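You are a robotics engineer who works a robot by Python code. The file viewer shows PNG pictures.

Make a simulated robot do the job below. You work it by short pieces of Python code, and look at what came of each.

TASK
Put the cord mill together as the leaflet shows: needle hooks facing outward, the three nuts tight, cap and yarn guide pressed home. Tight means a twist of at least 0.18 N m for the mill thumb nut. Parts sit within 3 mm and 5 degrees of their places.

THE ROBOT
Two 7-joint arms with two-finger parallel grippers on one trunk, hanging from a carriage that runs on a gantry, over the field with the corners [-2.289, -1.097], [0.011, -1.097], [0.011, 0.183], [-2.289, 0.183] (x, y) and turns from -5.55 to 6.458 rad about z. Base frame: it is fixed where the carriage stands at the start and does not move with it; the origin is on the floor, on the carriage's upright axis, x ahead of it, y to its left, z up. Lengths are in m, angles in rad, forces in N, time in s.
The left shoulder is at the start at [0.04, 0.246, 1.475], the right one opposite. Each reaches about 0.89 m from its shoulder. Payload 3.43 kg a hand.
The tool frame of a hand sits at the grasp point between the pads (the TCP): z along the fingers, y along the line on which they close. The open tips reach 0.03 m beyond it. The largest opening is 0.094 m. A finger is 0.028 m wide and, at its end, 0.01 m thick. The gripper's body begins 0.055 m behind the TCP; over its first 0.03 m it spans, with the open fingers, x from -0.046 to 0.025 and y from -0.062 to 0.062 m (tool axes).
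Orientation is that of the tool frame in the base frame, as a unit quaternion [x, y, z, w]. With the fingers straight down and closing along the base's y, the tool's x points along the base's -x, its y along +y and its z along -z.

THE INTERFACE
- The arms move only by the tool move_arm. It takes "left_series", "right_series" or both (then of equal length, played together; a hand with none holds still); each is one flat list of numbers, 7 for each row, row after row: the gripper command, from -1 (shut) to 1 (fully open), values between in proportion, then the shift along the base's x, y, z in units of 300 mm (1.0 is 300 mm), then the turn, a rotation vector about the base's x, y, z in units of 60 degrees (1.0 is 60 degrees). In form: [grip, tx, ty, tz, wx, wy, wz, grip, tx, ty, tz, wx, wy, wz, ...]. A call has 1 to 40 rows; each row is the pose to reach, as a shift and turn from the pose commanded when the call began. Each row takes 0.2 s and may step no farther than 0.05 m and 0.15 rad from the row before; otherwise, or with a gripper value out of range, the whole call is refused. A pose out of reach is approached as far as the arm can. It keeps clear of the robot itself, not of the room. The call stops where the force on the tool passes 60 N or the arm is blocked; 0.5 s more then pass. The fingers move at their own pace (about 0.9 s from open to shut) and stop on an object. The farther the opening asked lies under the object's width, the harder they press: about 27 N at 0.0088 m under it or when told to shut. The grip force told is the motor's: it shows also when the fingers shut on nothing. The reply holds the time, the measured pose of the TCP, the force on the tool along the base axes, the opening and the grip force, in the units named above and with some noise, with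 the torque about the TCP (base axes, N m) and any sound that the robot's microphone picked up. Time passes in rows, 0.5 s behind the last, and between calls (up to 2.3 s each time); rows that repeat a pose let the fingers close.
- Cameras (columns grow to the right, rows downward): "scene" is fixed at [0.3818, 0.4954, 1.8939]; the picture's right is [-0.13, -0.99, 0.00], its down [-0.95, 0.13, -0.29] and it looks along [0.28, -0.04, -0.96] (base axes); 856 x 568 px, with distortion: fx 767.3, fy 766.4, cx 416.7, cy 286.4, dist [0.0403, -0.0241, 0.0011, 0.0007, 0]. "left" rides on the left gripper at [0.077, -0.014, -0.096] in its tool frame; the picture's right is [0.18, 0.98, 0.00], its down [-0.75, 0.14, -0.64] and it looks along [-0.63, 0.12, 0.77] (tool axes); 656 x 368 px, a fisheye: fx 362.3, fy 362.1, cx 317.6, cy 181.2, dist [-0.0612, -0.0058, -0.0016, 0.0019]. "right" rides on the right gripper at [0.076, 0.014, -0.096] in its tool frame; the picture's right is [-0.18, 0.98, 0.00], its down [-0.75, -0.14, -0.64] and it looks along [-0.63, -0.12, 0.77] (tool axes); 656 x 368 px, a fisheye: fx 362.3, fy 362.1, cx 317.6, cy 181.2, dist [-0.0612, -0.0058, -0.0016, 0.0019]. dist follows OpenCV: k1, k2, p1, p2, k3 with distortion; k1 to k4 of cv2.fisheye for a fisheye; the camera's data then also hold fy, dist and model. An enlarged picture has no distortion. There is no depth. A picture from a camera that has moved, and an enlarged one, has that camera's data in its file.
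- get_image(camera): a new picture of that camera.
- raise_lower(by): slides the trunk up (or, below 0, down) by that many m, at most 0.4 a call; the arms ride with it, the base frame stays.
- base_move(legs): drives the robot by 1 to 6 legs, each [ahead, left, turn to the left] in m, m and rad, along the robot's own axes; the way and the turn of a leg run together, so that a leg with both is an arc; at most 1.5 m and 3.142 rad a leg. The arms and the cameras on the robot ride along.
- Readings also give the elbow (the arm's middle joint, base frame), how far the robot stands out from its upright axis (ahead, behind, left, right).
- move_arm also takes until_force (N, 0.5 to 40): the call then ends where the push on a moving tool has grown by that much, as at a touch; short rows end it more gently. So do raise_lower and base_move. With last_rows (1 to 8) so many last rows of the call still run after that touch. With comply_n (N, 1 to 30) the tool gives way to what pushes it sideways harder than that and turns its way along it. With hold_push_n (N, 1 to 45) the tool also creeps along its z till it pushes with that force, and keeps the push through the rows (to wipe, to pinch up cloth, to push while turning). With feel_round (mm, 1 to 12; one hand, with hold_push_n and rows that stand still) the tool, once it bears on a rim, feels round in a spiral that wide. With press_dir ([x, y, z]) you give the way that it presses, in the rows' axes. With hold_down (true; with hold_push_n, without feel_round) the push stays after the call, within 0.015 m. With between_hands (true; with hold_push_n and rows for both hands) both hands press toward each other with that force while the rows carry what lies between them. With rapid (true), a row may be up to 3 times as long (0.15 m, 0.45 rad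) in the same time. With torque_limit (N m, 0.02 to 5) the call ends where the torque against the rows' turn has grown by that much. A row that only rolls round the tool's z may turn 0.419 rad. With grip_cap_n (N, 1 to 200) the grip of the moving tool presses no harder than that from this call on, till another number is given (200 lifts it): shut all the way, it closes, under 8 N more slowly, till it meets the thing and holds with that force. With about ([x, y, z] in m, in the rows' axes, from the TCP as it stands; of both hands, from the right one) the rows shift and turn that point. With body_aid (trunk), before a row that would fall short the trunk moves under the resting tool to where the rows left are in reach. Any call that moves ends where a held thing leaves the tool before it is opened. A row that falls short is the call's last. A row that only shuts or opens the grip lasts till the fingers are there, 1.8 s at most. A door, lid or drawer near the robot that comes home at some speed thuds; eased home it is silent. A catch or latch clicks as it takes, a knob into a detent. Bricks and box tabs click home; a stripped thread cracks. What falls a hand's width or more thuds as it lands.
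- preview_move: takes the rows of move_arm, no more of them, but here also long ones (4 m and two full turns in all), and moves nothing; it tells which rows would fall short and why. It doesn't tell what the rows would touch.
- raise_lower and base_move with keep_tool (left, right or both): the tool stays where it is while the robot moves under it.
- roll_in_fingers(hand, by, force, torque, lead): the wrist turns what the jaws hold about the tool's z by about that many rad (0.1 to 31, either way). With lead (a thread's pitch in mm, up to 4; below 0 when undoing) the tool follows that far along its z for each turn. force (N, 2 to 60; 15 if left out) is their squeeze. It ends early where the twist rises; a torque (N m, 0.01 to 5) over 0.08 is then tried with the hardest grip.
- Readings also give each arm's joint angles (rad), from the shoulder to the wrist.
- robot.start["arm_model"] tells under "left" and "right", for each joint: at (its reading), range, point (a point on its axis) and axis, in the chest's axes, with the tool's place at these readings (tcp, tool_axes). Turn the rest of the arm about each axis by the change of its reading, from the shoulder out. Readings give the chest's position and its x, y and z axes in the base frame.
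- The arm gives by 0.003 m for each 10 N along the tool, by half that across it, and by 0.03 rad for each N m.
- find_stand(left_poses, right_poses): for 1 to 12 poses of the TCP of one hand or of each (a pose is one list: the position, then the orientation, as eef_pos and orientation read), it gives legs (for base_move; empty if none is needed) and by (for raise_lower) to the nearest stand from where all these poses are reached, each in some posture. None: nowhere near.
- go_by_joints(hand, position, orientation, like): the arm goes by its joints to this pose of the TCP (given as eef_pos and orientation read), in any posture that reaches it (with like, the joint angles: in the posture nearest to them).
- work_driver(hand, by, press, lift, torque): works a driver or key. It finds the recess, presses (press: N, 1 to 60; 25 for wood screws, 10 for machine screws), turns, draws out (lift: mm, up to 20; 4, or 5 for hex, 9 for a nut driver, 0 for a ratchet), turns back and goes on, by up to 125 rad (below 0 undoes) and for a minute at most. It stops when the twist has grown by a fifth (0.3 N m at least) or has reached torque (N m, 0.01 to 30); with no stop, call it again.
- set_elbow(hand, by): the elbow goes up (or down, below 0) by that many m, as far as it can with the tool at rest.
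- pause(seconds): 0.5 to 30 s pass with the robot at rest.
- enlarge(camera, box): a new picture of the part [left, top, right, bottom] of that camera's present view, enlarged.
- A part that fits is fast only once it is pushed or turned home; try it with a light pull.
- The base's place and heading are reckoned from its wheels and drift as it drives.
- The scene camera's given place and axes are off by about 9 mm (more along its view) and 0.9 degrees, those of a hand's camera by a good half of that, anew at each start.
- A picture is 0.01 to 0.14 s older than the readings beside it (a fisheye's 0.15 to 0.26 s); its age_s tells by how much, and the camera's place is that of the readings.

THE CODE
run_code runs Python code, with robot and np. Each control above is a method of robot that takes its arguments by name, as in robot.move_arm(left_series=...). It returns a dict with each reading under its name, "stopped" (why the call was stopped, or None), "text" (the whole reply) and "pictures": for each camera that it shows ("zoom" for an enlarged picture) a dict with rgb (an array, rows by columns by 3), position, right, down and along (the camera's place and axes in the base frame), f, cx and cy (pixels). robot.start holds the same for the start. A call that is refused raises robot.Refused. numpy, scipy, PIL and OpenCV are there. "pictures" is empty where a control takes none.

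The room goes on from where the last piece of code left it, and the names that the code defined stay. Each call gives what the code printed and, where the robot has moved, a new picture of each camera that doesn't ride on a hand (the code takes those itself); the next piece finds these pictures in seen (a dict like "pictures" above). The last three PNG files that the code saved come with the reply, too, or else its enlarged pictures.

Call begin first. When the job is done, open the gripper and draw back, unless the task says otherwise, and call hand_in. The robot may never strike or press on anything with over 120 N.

Request:
begin()

```text
The code runs in /workdir/runs/start0.
clock: 0.0
left_eef_pos: [0.3392, 0.4868, 1.1278]
left_orientation: [0.0, 1.0, 0.001, -0.001]
left_force: [0.0, 0.4, 0.0]
left_wrist_torque: [0.0, 0.0, 0.01]
left_finger_gap: 0.0941
left_gripper_force: 0.0
left_joint angles: [0.098, 1.456, -0.264, 1.948, -1.461, -0.168, 1.96]
left_elbow: [0.0751, 0.5835, 1.4308]
right_eef_pos: [0.462, 0.0425, 1.1139]
right_orientation: [0.0, 1.0, 0.0, 0.0]
right_force: [0.6, -0.5, -0.7]
right_wrist_torque: [0.0, 0.02, 0.01]
right_finger_gap: 0.0939
right_gripper_force: 0.0
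right_joint angles: [0.384, -0.206, -0.611, 1.578, 0.14, -2.011, 0.513]
right_elbow: [0.185, -0.1605, 1.1816]
trunk travel left (down, up): [-0.708, 0.073]
robot x, y, heading: [0.003, 0.0043, -0.002]
stands out: [0.514, 0.094, 0.652, 0.314]
chest position: [0.001, -0.0008, 1.4746]
chest axes: [[1.0, 0.0, 0.0], [0.0, 1.0, 0.0], [0.0, 0.0, 1.0]]
at 0 s; pictures: scene
```

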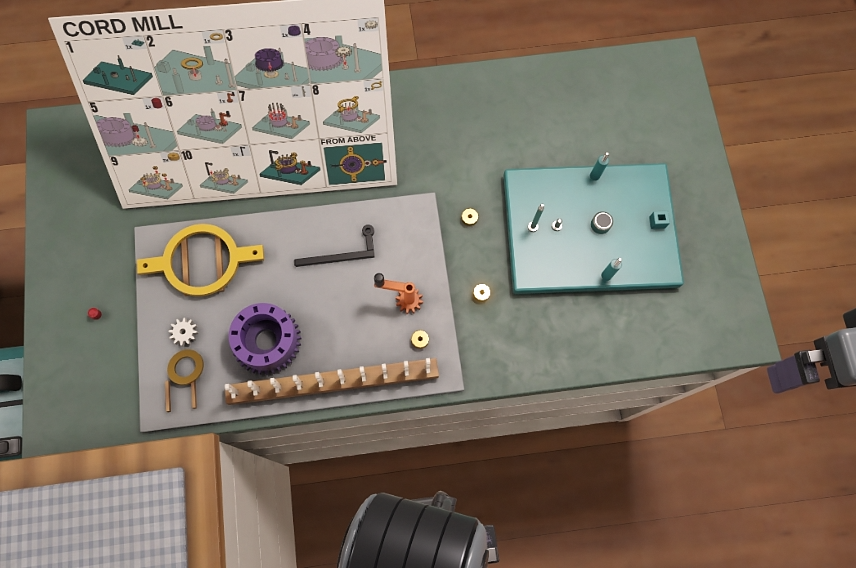

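```python
import json
from PIL import Image
print({k:(v if k not in('pictures','text') else None) for k,v in robot.start.items()})
def save(p,name):
    Image.fromarray(p['rgb']).save(name)
r=robot.enlarge(camera='scene',box=[45,0,405,215])
print(r['text']); print({k:v for k,v in r['pictures']['zoom'].items() if k!='rgb'}, r['pictures']['zoom']['rgb'].shape)
save(r['pictures']['zoom'],'a.png')
r=robot.enlarge(camera='scene',box=[125,185,475,440])
save(r['pictures']['zoom'],'b.png')
r=robot.enlarge(camera='scene',box=[450,135,700,315])
save(r['pictures']['zoom'],'c.png')
```

```text
{'stopped': None, 'text': None, 'clock': 0.0, 'left_eef_pos': [0.3392, 0.4868, 1.1278], 'left_orientation': [0.0, 1.0, 0.001, -0.001], 'left_force': [0.0, 0.4, 0.0], 'left_wrist_torque': [0.0, 0.0, 0.01], 'left_finger_gap': 0.0941, 'left_gripper_force': 0.0, 'left_joint angles': [0.098, 1.456, -0.264, 1.948, -1.461, -0.168, 1.96], 'left_elbow': [0.0751, 0.5835, 1.4308], 'right_eef_pos': [0.462, 0.0425, 1.1139], 'right_orientation': [0.0, 1.0, 0.0, 0.0], 'right_force': [0.6, -0.5, -0.7], 'right_wrist_torque': [0.0, 0.02, 0.01], 'right_finger_gap': 0.0939, 'right_gripper_force': 0.0, 'right_joint angles': [0.384, -0.206, -0.611, 1.578, 0.14, -2.011, 0.513], 'right_elbow': [0.185, -0.1605, 1.1816], 'trunk travel left (down, up)': [-0.708, 0.073], 'robot x, y, heading': [0.003, 0.0043, -0.002], 'stands out': [0.514, 0.094, 0.652, 0.314], 'chest position': [0.001, -0.0008, 1.4746], 'chest axes': [[1.0, 0.0, 0.0], [0.0, 1.0, 0.0], [0.0, 0.0, 1.0]], 'pictures': None, 'arm_model': {'left': {'at': [0.09844, 1.45578, -0.2632, 1.94831, -1.45997, -0.16703, 1.95913], 'range': [[-1.15192, 2.96706], [-0.40143, 2.56563], [-2.56563, 2.56563], [0.03491, 2.51327], [-1.46608, 1.46608], [-2.00713, 2.00713], [-3.00197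, 3.00197]], 'point': [[0.04, 0.1732, 0.0], [0.04, 0.2462, 0.0], [0.0411, 0.3471, -0.0116], [0.0747, 0.5818, -0.0437], [0.3447, 0.4988, -0.0797], [0.3398, 0.4868, -0.1568], [0.3398, 0.4868, -0.2118]], 'axis': [[0.0, -1.0, 0.0], [0.9952, 0.0, 0.0983], [-0.0113, -0.9934, 0.1141], [-0.1647, -0.1107, -0.9801], [-0.3741, -0.9124, 0.1659], [-0.9253, 0.3793, -0.0002], [-0.0003, -0.0002, 1.0]], 'slides': [False, False, False, False, False, False, False], 'tcp': [0.3398, 0.4869, -0.3468], 'tool_axes': [[-1.0, 0.0006, -0.0003], [0.0006, 1.0, 0.0002], [0.0003, 0.0002, -1.0]]}, 'right': {'at': [0.38345, -0.20665, -0.61121, 1.57708, 0.13893, -2.00992, 0.51278], 'range': [[-1.15192, 2.96706], [-0.40143, 2.56563], [-2.56563, 2.56563], [0.03491, 2.51327], [-1.46608, 1.46608], [-2.00713, 2.00713], [-3.00197, 3.00197]], 'point': [[0.04, -0.1732, 0.0], [0.04, -0.2462, 0.0], [0.0772, -0.2253, -0.0922], [0.1864, -0.1591, -0.2945], [0.3999, 0.006, -0.2036], [0.4615, 0.0407, -0.1703], [0.4615, 0.0407, -0.2253]], 'axis': [[0.0, -1.0, 0.0], [-0.9274, 0.0, -0.3741], [0.3662, 0.2051, -0.9077], [0.595, -0.8016, 0.0589], [0.3707, 0.2087, -0.905], [0.4905, -0.8715, 0.0], [0.0001, 0.0001, -1.0]], 'slides': [False, False, False, False, False, False, False], 'tcp': [0.4615, 0.0407, -0.3603], 'tool_axes': [[-1.0, 0.0001, -0.0001], [0.0001, 1.0, 0.0001], [0.0001, 0.0001, -1.0]]}}}
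2.39 times; it has an f, cx and cy of its own
{'position': array([0.3818, 0.4954, 1.8939]), 'right': array([-0.1309, -0.9914,  0.    ]), 'down': array([-0.95  ,  0.1254, -0.2859]), 'along': array([ 0.2834, -0.0374, -0.9583]), 'f': 1837.6, 'cx': 883.8, 'cy': 695.5, 'age_s': 0.097} (569, 856, 3)
at 0 s; pictures: a.png, b.png, c.png
```

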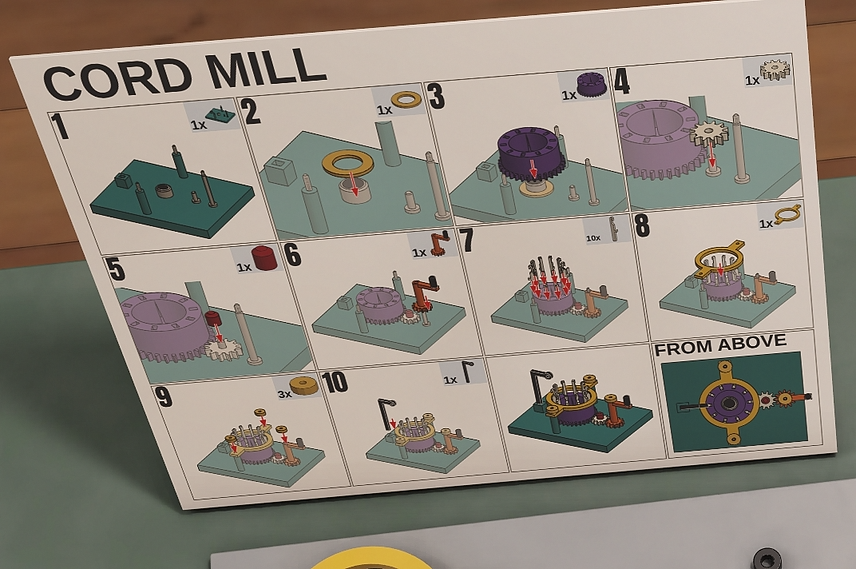

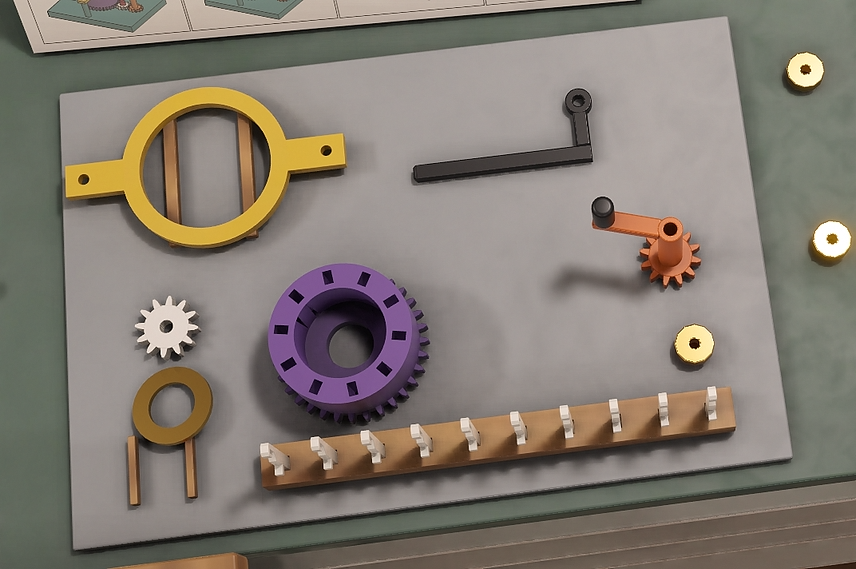

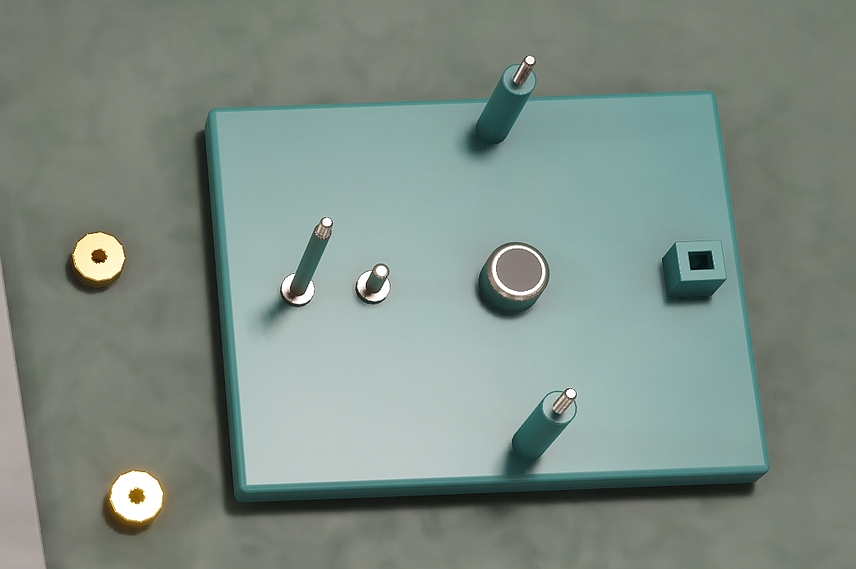

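```python
for i,b in enumerate([[60,35,230,150],[215,20,390,140],[105,135,255,210]]):
    r=robot.enlarge(camera='scene',box=b); save(r['pictures']['zoom'],f'{"abc"[i]}.png')
```

```text
at 0 s; pictures: a.png, b.png, c.png
```

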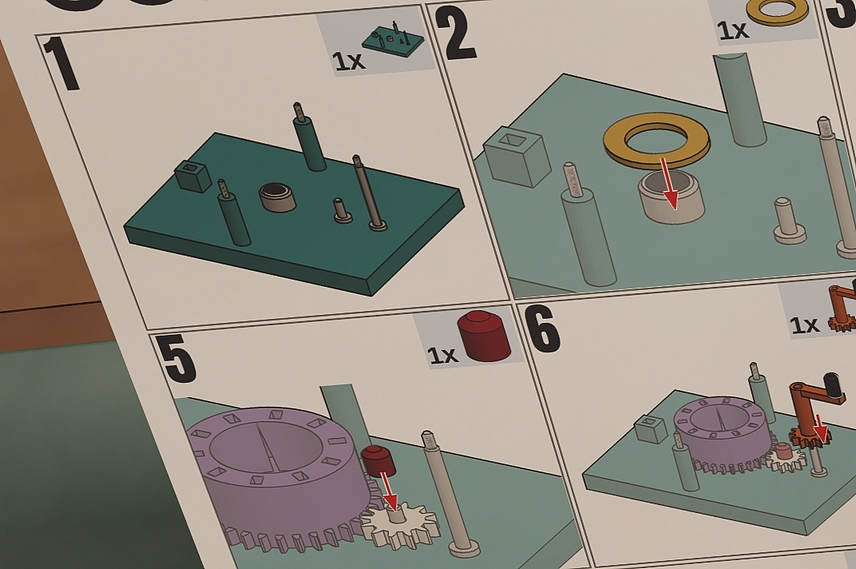

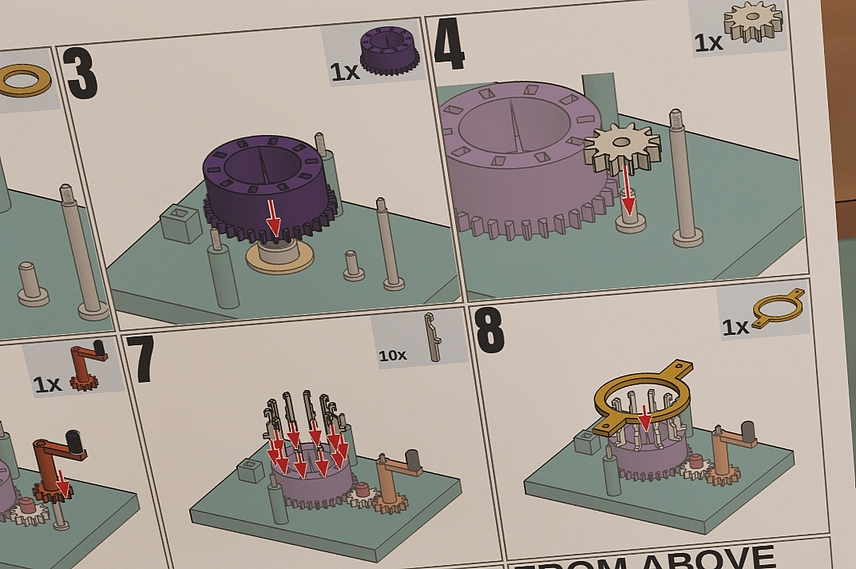

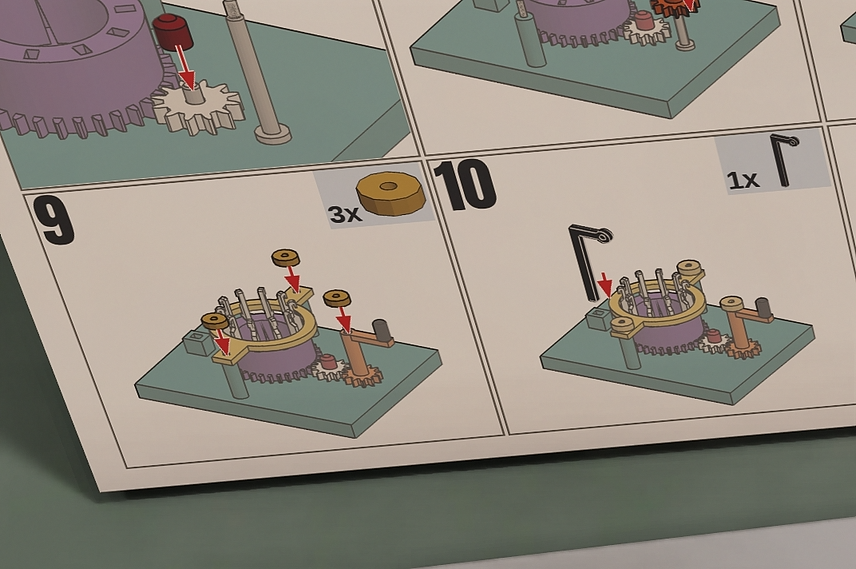

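```python
for i,b in enumerate([[255,125,395,200],[245,80,385,145],[215,345,335,415]]):
    r=robot.enlarge(camera='scene',box=b); save(r['pictures']['zoom'],f'{"abc"[i]}.png')
```

```text
at 0 s; pictures: a.png, b.png, c.png
```

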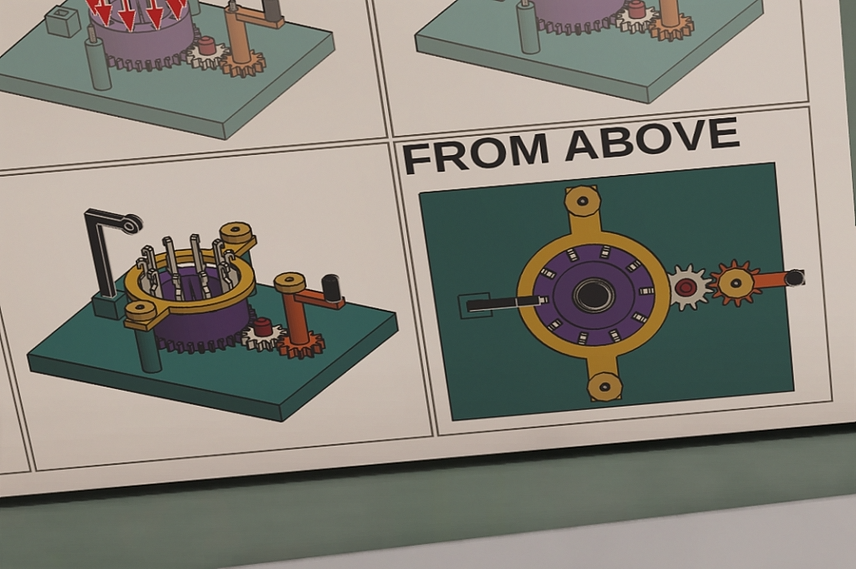

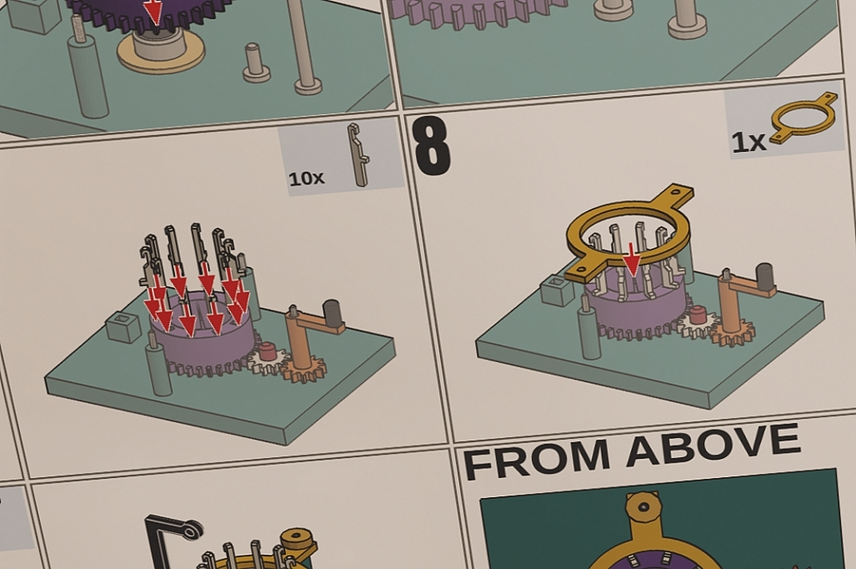

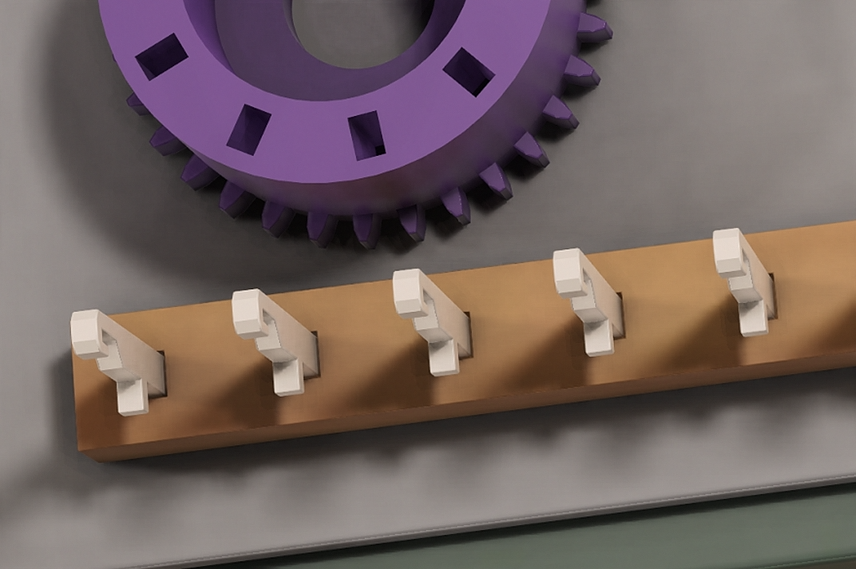

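```python
import cv2
for i,c in enumerate(['left','right']):
    r=robot.get_image(camera=c); p=r['pictures'][c]; save(p,f'{"abc"[i]}.png')
    print({k:v for k,v in p.items() if k!='rgb'})
print({k:v for k,v in robot.start['pictures']['scene'].items() if k!='rgb'})
print(r['text']); print([k for k in r])
```

```text
{'position': array([0.264 , 0.4726, 1.224 ]), 'right': array([-1.823e-01,  9.832e-01,  5.000e-04]), 'down': array([0.7543, 0.1395, 0.6415]), 'along': array([ 0.6307,  0.1172, -0.7671]), 'f': 362.3, 'cx': 317.6, 'cy': 181.2, 'fy': 362.1, 'dist': array([-0.0612, -0.0058, -0.0016,  0.0019]), 'model': 'fisheye', 'age_s': 0.182}
{'position': array([0.385 , 0.0551, 1.2102]), 'right': array([ 1.834e-01,  9.831e-01, -1.000e-04]), 'down': array([ 0.7536, -0.1406,  0.6421]), 'along': array([ 0.6312, -0.1178, -0.7666]), 'f': 362.3, 'cx': 317.6, 'cy': 181.2, 'fy': 362.1, 'dist': array([-0.0612, -0.0058, -0.0016,  0.0019]), 'model': 'fisheye', 'age_s': 0.209}
{'position': array([0.3818, 0.4954, 1.8939]), 'right': array([-0.1309, -0.9914,  0.    ]), 'down': array([-0.95  ,  0.1254, -0.2859]), 'along': array([ 0.2834, -0.0374, -0.9583]), 'f': 767.3, 'cx': 416.7, 'cy': 286.4, 'fy': 766.4, 'dist': array([ 0.0403, -0.0241,  0.0011,  0.0007,  0.    ]), 'model': 'radial', 'age_s': 0.097}
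taken
['stopped', 'text', 'taken', 'pictures']
at 0 s; pictures: a.png, b.png
```

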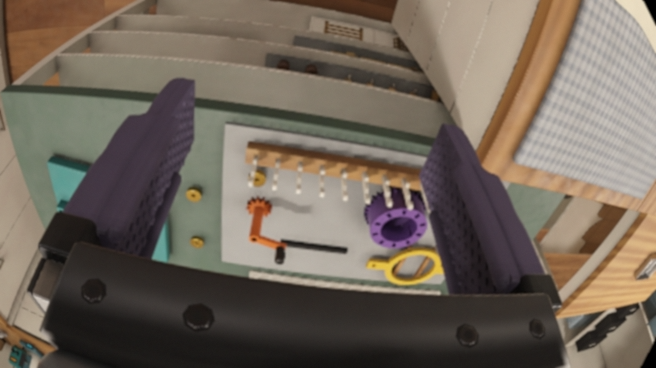

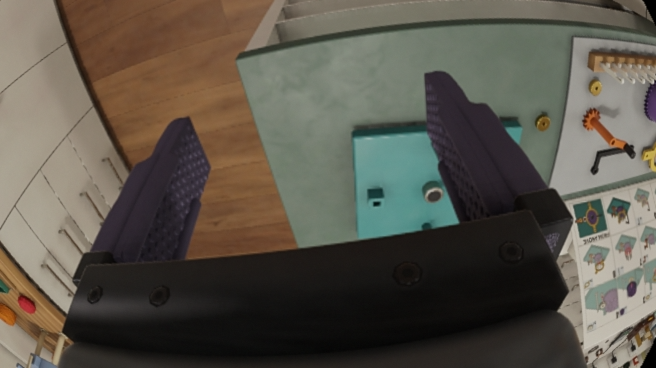

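```python
src = r'''
import numpy as np, cv2
from PIL import Image, ImageDraw
from scipy.spatial.transform import Rotation as Rot
def save(p,name):
    Image.fromarray(p['rgb'] if isinstance(p,dict) else p).save(name)
def Rc(p): return np.array([p['right'],p['down'],p['along']],float).T
def Kof(p): return np.array([[p['f'],0,p['cx']],[0,p.get('fy',p['f']),p['cy']],[0,0,1.]])
def ray(p,uv):
    uv=np.array(uv,float).reshape(-1,1,2); K=Kof(p); m=p.get('model')
    if m=='fisheye': n=cv2.fisheye.undistortPoints(uv,K,np.array(p['dist'],float).reshape(4,1))
    elif m=='radial': n=cv2.undistortPoints(uv,K,np.array(p['dist'],float))
    else: n=(uv-[p['cx'],p['cy']])/p['f']
    n=n.reshape(-1,2); d=np.c_[n,np.ones(len(n))]@Rc(p).T
    d/=np.linalg.norm(d,axis=1)[:,None]
    return d[0] if len(d)==1 else d
def proj(p,X):
    X=np.array(X,float).reshape(-1,3); c=(X-p['position'])@Rc(p); K=Kof(p); m=p.get('model')
    if m=='fisheye': u=cv2.fisheye.projectPoints(c.reshape(-1,1,3),np.zeros(3),np.zeros(3),K,np.array(p['dist'],float).reshape(4,1))[0]
    elif m=='radial': u=cv2.projectPoints(c,np.zeros(3),np.zeros(3),K,np.array(p['dist'],float))[0]
    else: u=c[:,:2]/c[:,2:]*p['f']+[p['cx'],p['cy']]
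    u=u.reshape(-1,2)
    return u[0] if len(u)==1 else u
def onz(p,uv,z):
    d=ray(p,uv); o=np.array(p['position'])
    if d.ndim==1: return o+d*(z-o[2])/d[2]
    return o+d*((z-o[2])/d[:,2])[:,None]
def tri(obs):
    A=np.zeros((3,3)); b=np.zeros(3); L=[]
    for p,uv in obs:
        d=ray(p,uv); M=np.eye(3)-np.outer(d,d); A+=M; b+=M@p['position']; L.append((M,p['position']))
    X=np.linalg.solve(A,b)
    return X,[round(float(np.linalg.norm(M@(X-o))*1000),1) for M,o in L]
'''
open('h1.py','w').write(src); exec(src)
np.set_printoptions(precision=4,suppress=True,linewidth=160)
S=robot.get_image(camera='scene')['pictures']['scene']
L=robot.get_image(camera='left')['pictures']['left']
Rr=robot.get_image(camera='right')['pictures']['right']
print(tri([(S,(470,216)),(L,(198,242))]))
print(tri([(S,(482,292)),(L,(194,194)),(Rr,(543,122))]))
print(tri([(S,(602,222)),(Rr,(432,194))]))
print(tri([(S,(420,339)),(L,(258,179)),(Rr,(596,88))]))
print(tri([(S,(779,360)),(Rr,(237,58))]))
```

```text
(array([0.8055, 0.3491, 0.798 ]), [8.0, 8.0])
(array([0.6756, 0.3516, 0.8021]), [10.1, 9.2, 6.6])
(array([0.7662, 0.1628, 0.8146]), [1.8, 1.8])
(array([0.616 , 0.454 , 0.8098]), [8.4, 6.8, 7.4])
(array([ 0.5418, -0.0958,  0.7053]), [1.2, 1.2])
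at 0 s; pictures: none, as the robot has not moved
```

```python
pts={'cap':((94,314),0.80),'ring':((200,260),0.815),'ringL':((146,266),0.815),'ringR':((257,253),0.815),'idler':((183,332),0.80),'washer':((185,367),0.80),'cyl':((262,335),0.84),'n0':((229,387),0.87),'n9':((428,361),0.87),'crank':((409,288),0.86),'nut1':((420,339),0.805),'nut2':((482,292),0.80),'nut3':((470,216),0.80),'guide0':((296,263),0.80),'guide1':((372,255),0.80),'hub':((602,221),0.82),'postF':((599,178),0.81),'postN':((607,277),0.81),'shaft':((533,226),0.81),'pin':((558,225),0.81),'sock':((661,217),0.83),'leafL':((122,209),0.79),'leafR':((397,185),0.79),'tblFR':((696,38),0.79),'tblNR':((780,361),0.79),'tblNL':((22,455),0.79)}
P={k:onz(S,uv,z) for k,(uv,z) in pts.items()}
for k,v in P.items(): print(k,v)
print(tri([(S,(218,435)),(L,(478,165))]))
q=[0,1,0,0]
for ks in (['hub','postF','postN','shaft','sock','n0','n9','cyl','washer','idler','crank'],['cap'],['ring'],['hub','postF','cap','ring']):
    r=robot.find_stand(left_poses=[list(P[k]+[0,0,0.03])+q for k in ks]); print(ks,r['text'])
```

```text
cap [0.7255 0.9265 0.8   ]
ring [0.7834 0.7657 0.815 ]
ringL [0.7844 0.8446 0.815 ]
ringR [0.7833 0.6816 0.815 ]
idler [0.6812 0.7994 0.8   ]
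washer [0.629  0.7988 0.8   ]
cyl [0.6513 0.679  0.84  ]
n0 [0.5783 0.7225 0.87  ]
n9 [0.5781 0.4541 0.87  ]
crank [0.6866 0.4661 0.86  ]
nut1 [0.6242 0.4586 0.805 ]
nut2 [0.684  0.3578 0.8   ]
nut3 [0.8061 0.3572 0.8   ]
guide0 [0.7654 0.6274 0.8   ]
guide1 [0.7631 0.513  0.8   ]
hub [0.7645 0.1656 0.82  ]
postF [0.8381 0.1531 0.81  ]
postN [0.68   0.1729 0.81  ]
shaft [0.7738 0.2668 0.81  ]
pin [0.7704 0.2293 0.81  ]
sock [0.7557 0.0813 0.83  ]
leafL [0.8914 0.8861 0.79  ]
leafR [0.8764 0.4612 0.79  ]
tblFR [ 1.0723 -0.0597  0.79  ]
tblNR [ 0.528  -0.0538  0.79  ]
tblNL [0.537  1.0309 0.79  ]
(array([0.5175, 0.7547, 0.8313]), [6.7, 6.7])
['hub', 'postF', 'postN', 'shaft', 'sock', 'n0', 'n9', 'cyl', 'washer', 'idler', 'crank'] legs: None
by: None
['cap'] legs: None
by: None
['ring'] legs: None
by: None
['hub', 'postF', 'cap', 'ring'] legs: None
by: None
at 0 s; pictures: scene
```

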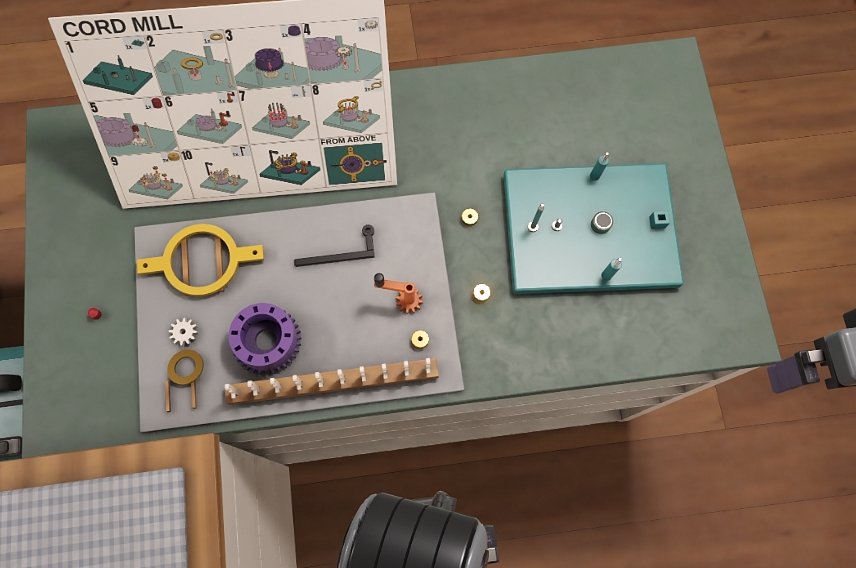

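```python
src = r'''
from scipy.optimize import least_squares
AM=robot.start['arm_model']
def fk(hand,q,allp=False):
    m=AM[hand]; R=np.eye(3); t=np.zeros(3); pts=[]; axs=[]
    for i in range(7):
        a=np.array(m['axis'][i]); a=a/np.linalg.norm(a); p=np.array(m['point'][i])
        pts.append(R@p+t); axs.append(R@a)
        Ri=Rot.from_rotvec(a*(q[i]-m['at'][i])).as_matrix()
        t=R@(p-Ri@p)+t; R=R@Ri
    X=R@np.array(m['tcp'])+t; Rt=R@np.array(m['tool_axes']).T
    return (X,Rt,np.array(pts),np.array(axs)) if allp else (X,Rt)
def Rz(a): return Rot.from_rotvec([0,0,a]).as_matrix()
def Rdown(yaw=0.,lean=0.,leandir=None):
    # yaw 0: tool x=-X, y=+Y (camera on the robot's side). lean: fingers point toward azimuth leandir
    R=Rz(yaw)@np.diag([-1.,1,-1])
    if lean:
        d=yaw if leandir is None else leandir
        R=Rot.from_rotvec(np.array([np.sin(d),-np.cos(d),0])*lean).as_matrix()@R
    return R
def ik(hand,X,R,chest,head,q0=None,n=8,marg=0.03,rng=np.random.default_rng(0)):
    Xc=Rz(-head)@(np.array(X)-chest); Rcx=Rz(-head)@R
    rg=np.array(AM[hand]['range']); lo=rg[:,0]+marg; hi=rg[:,1]-marg; mid=(lo+hi)/2
    out=[]
    for k in range(n):
        q=np.clip(np.array(q0,float),lo,hi) if (k==0 and q0 is not None) else rng.uniform(lo,hi)
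        for it in range(80):
            x,r,pts,axs=fk(hand,q,True)
            e=np.r_[Xc-x,0.2*Rot.from_matrix(Rcx@r.T).as_rotvec()]
            if np.linalg.norm(e)<2e-4: break
            J=np.r_[np.cross(axs,x-pts).T,0.2*axs.T]
            for _ in range(3):
                dq=J.T@np.linalg.solve(J@J.T+2e-4*np.eye(6),e)
                bad=((q<=lo+1e-9)&(dq<0))|((q>=hi-1e-9)&(dq>0))
                if not bad.any(): break
                J[:,bad]=0
            dq*=min(1,0.5/np.abs(dq).max()); q=np.clip(q+dq,lo,hi)
        out.append((float(np.linalg.norm(e)),q))
    out.sort(key=lambda a:a[0]); return out
'''
open('h2.py','w').write(src); exec(src)
for h in ('left','right'):
    x,r,pts,axs=fk(h,np.zeros(7),True); print(x);print(r);print(pts);print(axs)
```

```text
[ 0.0401  0.2464 -0.89  ]
[[-1.     -0.      0.0002]
 [-0.      1.      0.0001]
 [-0.0002  0.0001 -1.    ]]
[[ 0.04    0.1732  0.    ]
 [ 0.04    0.2462  0.    ]
 [ 0.04    0.2462 -0.1016]
 [ 0.0713  0.2463 -0.3388]
 [ 0.0401  0.2463 -0.6218]
 [ 0.0401  0.2463 -0.7   ]
 [ 0.0401  0.2463 -0.755 ]]
[[ 0.     -1.      0.    ]
 [ 1.      0.      0.    ]
 [-0.     -0.0001  1.    ]
 [-0.0001 -1.     -0.0001]
 [ 1.     -0.0001  0.0001]
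 [-0.     -1.     -0.0001]
 [-0.0002 -0.0001  1.    ]]
[ 0.04   -0.2462 -0.89  ]
[[-1.     -0.     -0.0001]
 [-0.      1.     -0.0001]
 [ 0.0001 -0.0001 -1.    ]]
[[ 0.04   -0.1732  0.    ]
 [ 0.04   -0.2462  0.    ]
 [ 0.04   -0.2461 -0.1016]
 [ 0.0713 -0.2462 -0.3388]
 [ 0.0399 -0.2462 -0.6218]
 [ 0.04   -0.2462 -0.7   ]
 [ 0.04   -0.2462 -0.755 ]]
[[ 0.     -1.      0.    ]
 [-1.      0.      0.    ]
 [ 0.     -0.0001 -1.    ]
 [-0.0001 -1.      0.0001]
 [-1.      0.0001 -0.0001]
 [-0.     -1.      0.0001]
 [-0.0001 -0.0001 -1.    ]]
at 0 s; pictures: none, as the robot has not moved
```

```python
r=robot.base_move(legs=[[0,0,-0.82]])
print(r['text'])
x,y,h=r['robot x, y, heading']
d=Rz(-h)@np.array([0.009-x,0.181-y,0])
r=robot.base_move(legs=[[d[0],d[1],0]])
print(r['text'])
for i,c in enumerate(['left','right']):
    p=robot.get_image(camera=c)['pictures'][c]; save(p,f'{"abc"[i]}.png')
```

```text
clock: 2.4
left_eef_pos: [0.5888, 0.0694, 1.1284]
left_orientation: [0.409, 0.912, 0.0, 0.0]
left_force: [-0.4, -0.1, -0.1]
left_wrist_torque: [0.0, 0.01, -0.01]
left_finger_gap: 0.0941
left_gripper_force: 0.0
left_joint angles: [0.101, 1.454, -0.264, 1.948, -1.464, -0.169, 1.96]
left_elbow: [0.4854, 0.3315, 1.4303]
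right_eef_pos: [0.3371, -0.3175, 1.1156]
right_orientation: [0.408, 0.913, 0.001, 0.0]
right_force: [-0.4, 0.3, -0.4]
right_wrist_torque: [-0.02, -0.04, 0.0]
right_finger_gap: 0.0939
right_gripper_force: 0.0
right_joint angles: [0.382, -0.208, -0.611, 1.578, 0.14, -2.009, 0.511]
right_elbow: [0.0047, -0.2453, 1.182]
trunk travel left (down, up): [-0.708, 0.073]
robot x, y, heading: [0.0, 0.0004, -0.844]
stands out: [0.514, 0.094, 0.652, 0.314]
chest position: [0.001, -0.001, 1.4746]
chest axes: [[0.6661, -0.7459, 0.0002], [0.7459, 0.6661, -0.0003], [0.0001, 0.0003, 1.0]]
clock: 4.2
left_eef_pos: [0.6001, 0.2492, 1.1295]
left_orientation: [0.409, 0.912, 0.0, 0.0]
left_force: [0.1, 0.1, 0.0]
left_wrist_torque: [0.01, 0.03, -0.02]
left_finger_gap: 0.0941
left_gripper_force: 0.1
left_joint angles: [0.098, 1.456, -0.264, 1.948, -1.459, -0.168, 1.96]
left_elbow: [0.495, 0.5104, 1.4312]
right_eef_pos: [0.348, -0.1381, 1.1154]
right_orientation: [0.409, 0.912, 0.0, 0.0]
right_force: [0.1, -0.2, 0.1]
right_wrist_torque: [-0.01, -0.03, -0.01]
right_finger_gap: 0.0939
right_gripper_force: 0.1
right_joint angles: [0.384, -0.206, -0.611, 1.578, 0.14, -2.011, 0.513]
right_elbow: [0.0144, -0.0638, 1.1801]
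trunk travel left (down, up): [-0.708, 0.073]
robot x, y, heading: [0.0099, 0.1804, -0.842]
stands out: [0.514, 0.094, 0.652, 0.314]
chest position: [0.0109, 0.1791, 1.4745]
chest axes: [[0.6653, -0.7466, -0.0001], [0.7466, 0.6653, 0.0001], [0.0, -0.0001, 1.0]]
at 4 s; pictures: scene, a.png, b.png
```

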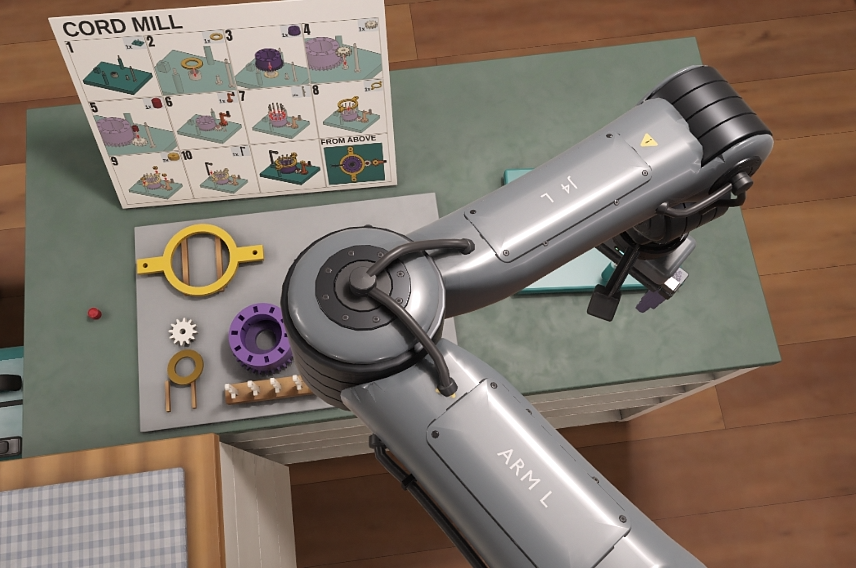

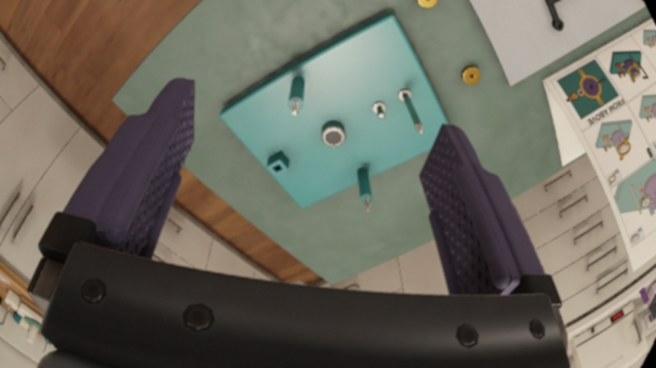

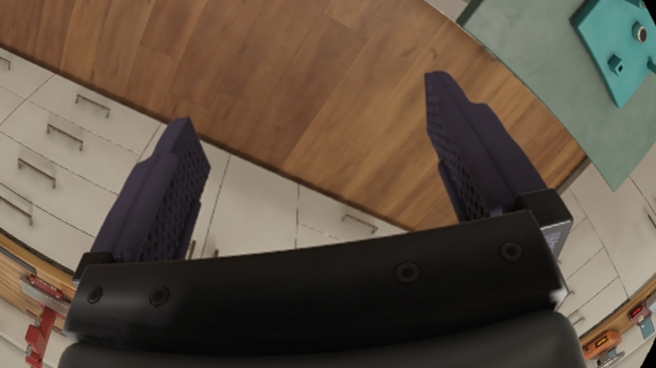

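```python
head=-0.842
for zc in (1.25,1.12):
  chest=np.array([0.011,0.179,zc])
  for k,z in (('hub',0.87),('n9',0.87),('n0',0.87),('idler',0.83),('postF',0.88)):
    X=np.r_[P[k][:2],z]
    sols=[s for s in ik('left',X,Rdown(0),chest,head,n=30) if s[0]<5e-4]
    rows=[]
    for e,q in sols:
        x,r,pts,ax=fk('left',q,True); el=Rz(head)@pts[3]+chest
        rg=np.array(AM['left']['range']); m=np.min(np.minimum(q-rg[:,0],rg[:,1]-q))
        rows.append((m,q,el))
    rows.sort(key=lambda a:-a[0])
    print(zc,k,len(sols))
    for m,q,el in rows[:2]+rows[len(rows)//2:len(rows)//2+1]: print('   ',round(m,2),q.round(2),el.round(3))
```

```text
1.25 hub 8
    0.24 [ 1.75  0.23  2.33  1.2   0.86  0.43 -2.25] [0.511 0.139 1.286]
    0.13 [ 0.5   0.28  0.55  1.3  -0.13 -1.88  0.36] [0.422 0.254 0.982]
    0.03 [ 1.85  0.32  2.53  1.26  0.59  0.54 -2.45] [0.52  0.163 1.314]
1.25 n9 18
    0.54 [ 0.7   1.99 -1.48  1.98 -0.79  0.04  2.43] [0.415 0.579 1.336]
    0.49 [ 1.1   1.99 -1.7   1.96 -0.98 -0.03  2.36] [0.394 0.602 1.297]
    0.13 [2.42 0.78 2.17 2.01 0.25 0.14 2.87] [0.52  0.366 1.405]
1.25 n0 10
    0.6 [ 0.21  1.97 -1.87  1.4   0.07  0.56  2.34] [0.442 0.552 1.349]
    0.52 [ 0.79  2.05 -1.99  1.37 -0.47  0.51  1.97] [0.388 0.598 1.334]
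    0.08 [ 0.01  0.53  1.84  1.38 -0.42 -1.92 -0.57] [0.364 0.45  0.973]
1.25 idler 0
1.25 postF 16
    0.37 [ 0.85  0.53  0.47  0.65 -0.83 -1.64  0.98] [0.514 0.261 1.084]
    0.34 [ 0.85  0.42  0.26  0.72  0.7  -1.67 -0.35] [0.497 0.224 1.072]
    0.19 [ 1.46  0.6  -2.37  0.3  -1.11  0.77  2.35] [0.542 0.214 1.194]
1.12 hub 12
    0.42 [ 1.97  0.14  2.14  1.31  1.05  0.53 -2.21] [0.485 0.13  1.233]
    0.39 [ 1.95  0.14  2.12  1.3   1.08  0.52 -2.19] [0.485 0.127 1.229]
    0.05 [-0.82  2.4   0.08  1.38 -0.72  0.67  2.95] [0.527 0.31  1.268]
1.12 n9 14
    0.33 [ 0.73  2.23 -1.19  2.1  -1.04  0.25  2.45] [0.357 0.588 1.267]
    0.13 [2.84 0.53 1.97 2.15 0.1  0.39 2.8 ] [0.431 0.372 1.381]
    0.07 [-0.01  2.5  -1.12  2.15 -0.27  0.38  2.68] [0.401 0.451 1.374]
1.12 n0 11
    0.31 [ 0.08  2.26 -1.78  1.54  0.11  0.72  2.35] [0.417 0.516 1.31 ]
    0.29 [ 0.18  2.27 -1.76  1.54 -0.04  0.72  2.26] [0.402 0.529 1.311]
    0.09 [ 1.25  2.27 -1.57  1.33 -1.38  0.26  1.49] [0.306 0.637 1.18 ]
1.12 idler 21
    0.64 [ 0.35  1.81 -1.93  0.73 -0.01  1.07  2.32] [0.453 0.558 1.165]
    0.54 [ 0.59  1.75 -1.88  0.57 -0.62  1.07  1.8 ] [0.457 0.558 1.141]
    0.24 [-0.16  1.05  1.81  0.71 -0.24 -1.77 -0.62] [0.432 0.542 0.981]
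1.12 postF 8
    0.22 [ 1.88  0.43  2.34  0.75  1.08  0.83 -2.02] [0.536 0.205 1.189]
    0.1 [ 1.81  0.68 -2.46  0.55 -1.32  0.72  2.29] [0.551 0.242 1.162]
    0.05 [ 1.73  0.64 -2.37  0.38 -1.42  0.7   2.16] [0.548 0.223 1.143]
at 4 s; pictures: none, as the robot has not moved
```

```python
src = r'''
ST={'r':None,'grip':{'left':1.0,'right':1.0}}
def upd(r):
    if 'left_eef_pos' in r: ST['r']=r
    return r
def pose(hand='left',r=None):
    r=r or ST['r']; return np.array(r[hand+'_eef_pos']),Rot.from_quat(r[hand+'_orientation']).as_matrix()
def gcmd(gap): return float(np.clip(gap/0.094*2-1,-1,1))
def brief(r=None,hand='left'):
    r=r or ST['r']; X,R=pose(hand,r)
    yaw=np.arctan2(-R[0,1],R[1,1])
    s=f"t{r['clock']} X{X} yaw{np.degrees(yaw):.1f} z{R[:,2].round(3)} F{r[hand+'_force']} T{r[hand+'_wrist_torque']} gap{r[hand+'_finger_gap']} gf{r[hand+'_gripper_force']} q{np.round(r[hand+'_joint angles'],2)} el{np.round(r[hand+'_elbow'],2)} ch{r['chest position'][2]}"
    extra=[l for l in r['text'].split('\n') if not l.startswith(('clock','left_','right_','trunk travel','robot x','stands out','chest '))]
    return s+(' STOP:'+str(r['stopped']) if r['stopped'] else '')+(' | '+' / '.join(extra) if extra else '')
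def rows_rel(d,rv,grip,v=0.12,w=0.5,hold=0,ease=True):
    d=np.array(d,float); rv=np.array(rv,float)
    k=1.5 if ease else 1.0
    n=int(max(1,np.ceil(np.linalg.norm(d)/(v*0.2)),np.ceil(np.linalg.norm(rv)/(w*0.2))))
    n=min(n,40-hold)
    n=int(max(n,np.ceil(k*np.linalg.norm(d)/0.049),np.ceil(k*np.linalg.norm(rv)/0.147)))
    out=[]
    for i in list(range(1,n+1))+[n]*hold:
        s=i/n
        if ease: s=s*s*(3-2*s)
        out+= [grip]+list(d*s/0.3)+list(rv*s/(np.pi/3))
    return [float(x) for x in out]
def rel(d=(0,0,0),rv=(0,0,0),gap=None,hand='left',v=0.12,w=0.5,hold=0,ease=True,**kw):
    if gap is not None: ST['grip'][hand]=gcmd(gap)
    r=robot.move_arm(**{hand+'_series':rows_rel(d,rv,ST['grip'][hand],v,w,hold,ease)},**kw)
    return upd(r)
def grip(gap,hand='left',n=3,**kw):
    ST['grip'][hand]=gcmd(gap)
    return upd(robot.move_arm(**{hand+'_series':[ST['grip'][hand],0,0,0,0,0,0]*n},**kw))
def rvto(R,hand='left'):
    return Rot.from_matrix(R@pose(hand)[1].T).as_rotvec()
def go(X=None,R=None,gap=None,hand='left',fix=0,**kw):
    X0,R0=pose(hand)
    X=X0 if X is None else np.array(X,float); R=R0 if R is None else R
    r=rel(X-X0,rvto(R,hand),gap,hand,**kw)
    for i in range(fix):
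        if r['stopped']: break
        r=rel(X-pose(hand)[0],rvto(R,hand),None,hand,hold=1)
    return r
def prev(X,R,hand='left'):
    return robot.preview_move(**{hand+'_series':rows_rel(np.array(X)-pose(hand)[0],rvto(R,hand),ST['grip'][hand],v=0.15,w=0.6)})['text']
def img(c='left'): return robot.get_image(camera=c)['pictures'][c]
def zoom(box,c='left'): return robot.enlarge(camera=c,box=[int(round(b)) for b in box])['pictures']['zoom']
def wait(s=0.5): return upd(robot.pause(seconds=s))
'''
open('h3.py','w').write(src); exec(src)
r=upd(robot.raise_lower(by=-0.12)); print(brief())
r=upd(robot.raise_lower(by=-0.15,keep_tool='left')); print(brief()); print(brief(hand='right'))
A=[]
for i in range(8):
    r=wait(); p=img(); A.append(np.r_[r['left_eef_pos'],r['left_orientation'],p['position'],p['along'],r['left_force']])
A=np.array(A); print(A); print(A.std(0))
```

```text
t6.2 X[0.5998 0.2506 1.0079] yaw-48.3 z[ 0.  0. -1.] F[0.7, 0.2, -0.1] T[0.01, 0.0, -0.02] gap0.0941 gf0.1 q[ 0.09  1.46 -0.26  1.95 -1.46 -0.17  1.96] el[0.49 0.51 1.31] ch1.3556
t7.4 X[0.6    0.2508 1.0094] yaw-48.3 z[ 0.  0. -1.] F[-0.3, -0.5, 0.3] T[-0.01, -0.01, -0.01] gap0.0941 gf0.0 q[ 0.28  1.52 -0.42  1.99 -1.46 -0.1   2.  ] el[0.5  0.51 1.31] ch1.3287 | left hand out of reach, approached as far as the arm can: row 1
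t7.4 X[ 0.3473 -0.1376  0.9671] yaw-48.3 z[ 0.  0. -1.] F[-0.2, -0.1, 0.3] T[0.02, 0.02, 0.03] gap0.0939 gf0.1 q[ 0.38 -0.21 -0.61  1.57  0.14 -2.    0.51] el[ 0.02 -0.07  1.03] ch1.3287 | left hand out of reach, approached as far as the arm can: row 1
[[ 0.6001  0.2508  1.0093  0.409   0.912   0.      0.      0.5394  0.2967  1.1036  0.5075 -0.3926 -0.767  -0.3    -0.5     1.3   ]
 [ 0.6     0.2508  1.0093  0.409   0.912   0.      0.      0.5394  0.2967  1.1035  0.5074 -0.3926 -0.767   0.7    -0.4     0.6   ]
 [ 0.6     0.2508  1.0093  0.409   0.912   0.      0.      0.5394  0.2967  1.1035  0.5074 -0.3926 -0.767  -0.3    -0.2    -1.1   ]
 [ 0.6001  0.2508  1.0092  0.409   0.912   0.      0.      0.5394  0.2967  1.1035  0.5075 -0.3926 -0.767  -0.9     0.5     0.4   ]
 [ 0.6001  0.2508  1.0092  0.409   0.912   0.      0.      0.5394  0.2967  1.1035  0.5075 -0.3926 -0.7669 -0.2     0.2    -0.3   ]
 [ 0.6001  0.2508  1.0092  0.409   0.912   0.      0.      0.5394  0.2967  1.1035  0.5075 -0.3926 -0.767   0.5    -0.2    -1.3   ]
 [ 0.6001  0.2508  1.0092  0.409   0.912   0.      0.      0.5394  0.2967  1.1035  0.5075 -0.3926 -0.767   0.2    -0.4     1.    ]
 [ 0.6001  0.2508  1.0092  0.409   0.912   0.      0.      0.5394  0.2967  1.1035  0.5075 -0.3926 -0.767  -0.2     0.      1.    ]]
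[0.     0.     0.     0.     0.     0.     0.     0.     0.     0.     0.     0.     0.     0.4768 0.3192 0.9274]
at 12 s; pictures: scene
```

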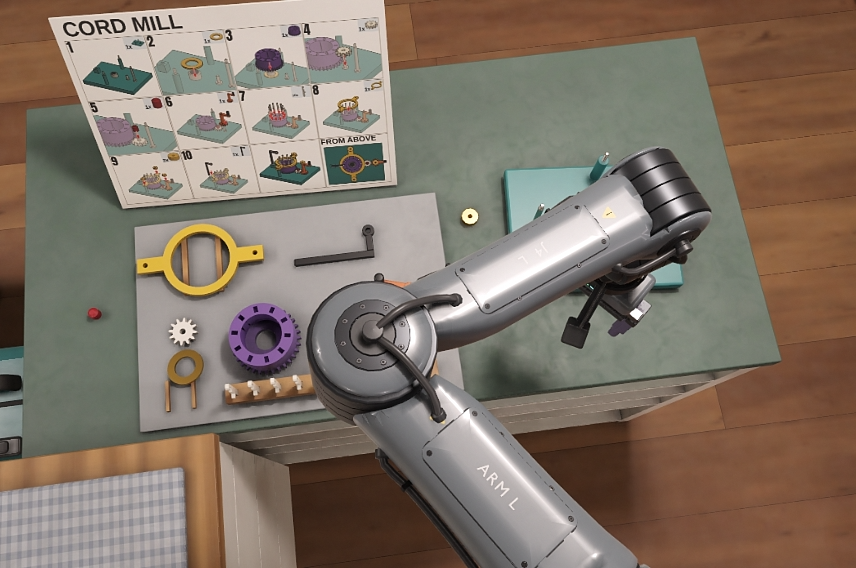

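```python
r=upd(robot.set_elbow(hand='left',by=0.13)); print(brief())
r=upd(robot.raise_lower(by=-0.13,keep_tool='left')); print(brief()); print(brief(hand='right'))
for k,z in (('hub',0.9),('n9',0.9),('n0',0.9),('idler',0.85),('postF',0.9)):
    print(k,prev(np.r_[P[k][:2],z],Rdown(-0.5)))
p=img(); save(p,'a.png')
```

```text
t15.1 X[0.6004 0.249  1.0062] yaw-48.3 z[ 0.001  0.002 -1.   ] F[-0.6, -0.2, 0.2] T[0.01, 0.0, 0.01] gap0.0941 gf0.1 q[ 0.78  1.55 -0.95  1.99 -1.43 -0.08  2.  ] el[0.5  0.51 1.32] ch1.3266 | left hand out of reach, approached as far as the arm can: row 1
t16.4 X[0.5991 0.2506 1.0077] yaw-48.3 z[ 0.001 -0.003 -1.   ] F[0.8, -0.4, 0.0] T[-0.01, 0.04, 0.02] gap0.0941 gf0.0 q[ 0.82  1.56 -0.96  2.   -1.46 -0.07  2.01] el[0.5  0.51 1.31] ch1.3188 | left hand out of reach, approached as far as the arm can: row 1
t16.4 X[ 0.3487 -0.1385  0.9557] yaw-48.3 z[ 0.  0. -1.] F[0.0, 0.8, 0.6] T[-0.01, 0.02, -0.05] gap0.0939 gf0.0 q[ 0.38 -0.21 -0.61  1.57  0.14 -2.    0.51] el[ 0.01 -0.07  1.02] ch1.3188 | left hand out of reach, approached as far as the arm can: row 1
hub every row is in reach
n9 every row is in reach
n0 every row is in reach
idler left hand would fall short: row 17, 18, 19, 20 (row 17: the arm is stretched; short by 0.023 m and 0.017 rad; the last pose is in reach with the trunk moved by -0.1 m; with body_aid the robot looks for a place from which the rows are in reach)
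postF every row is in reach
at 16 s; pictures: scene, a.png
```

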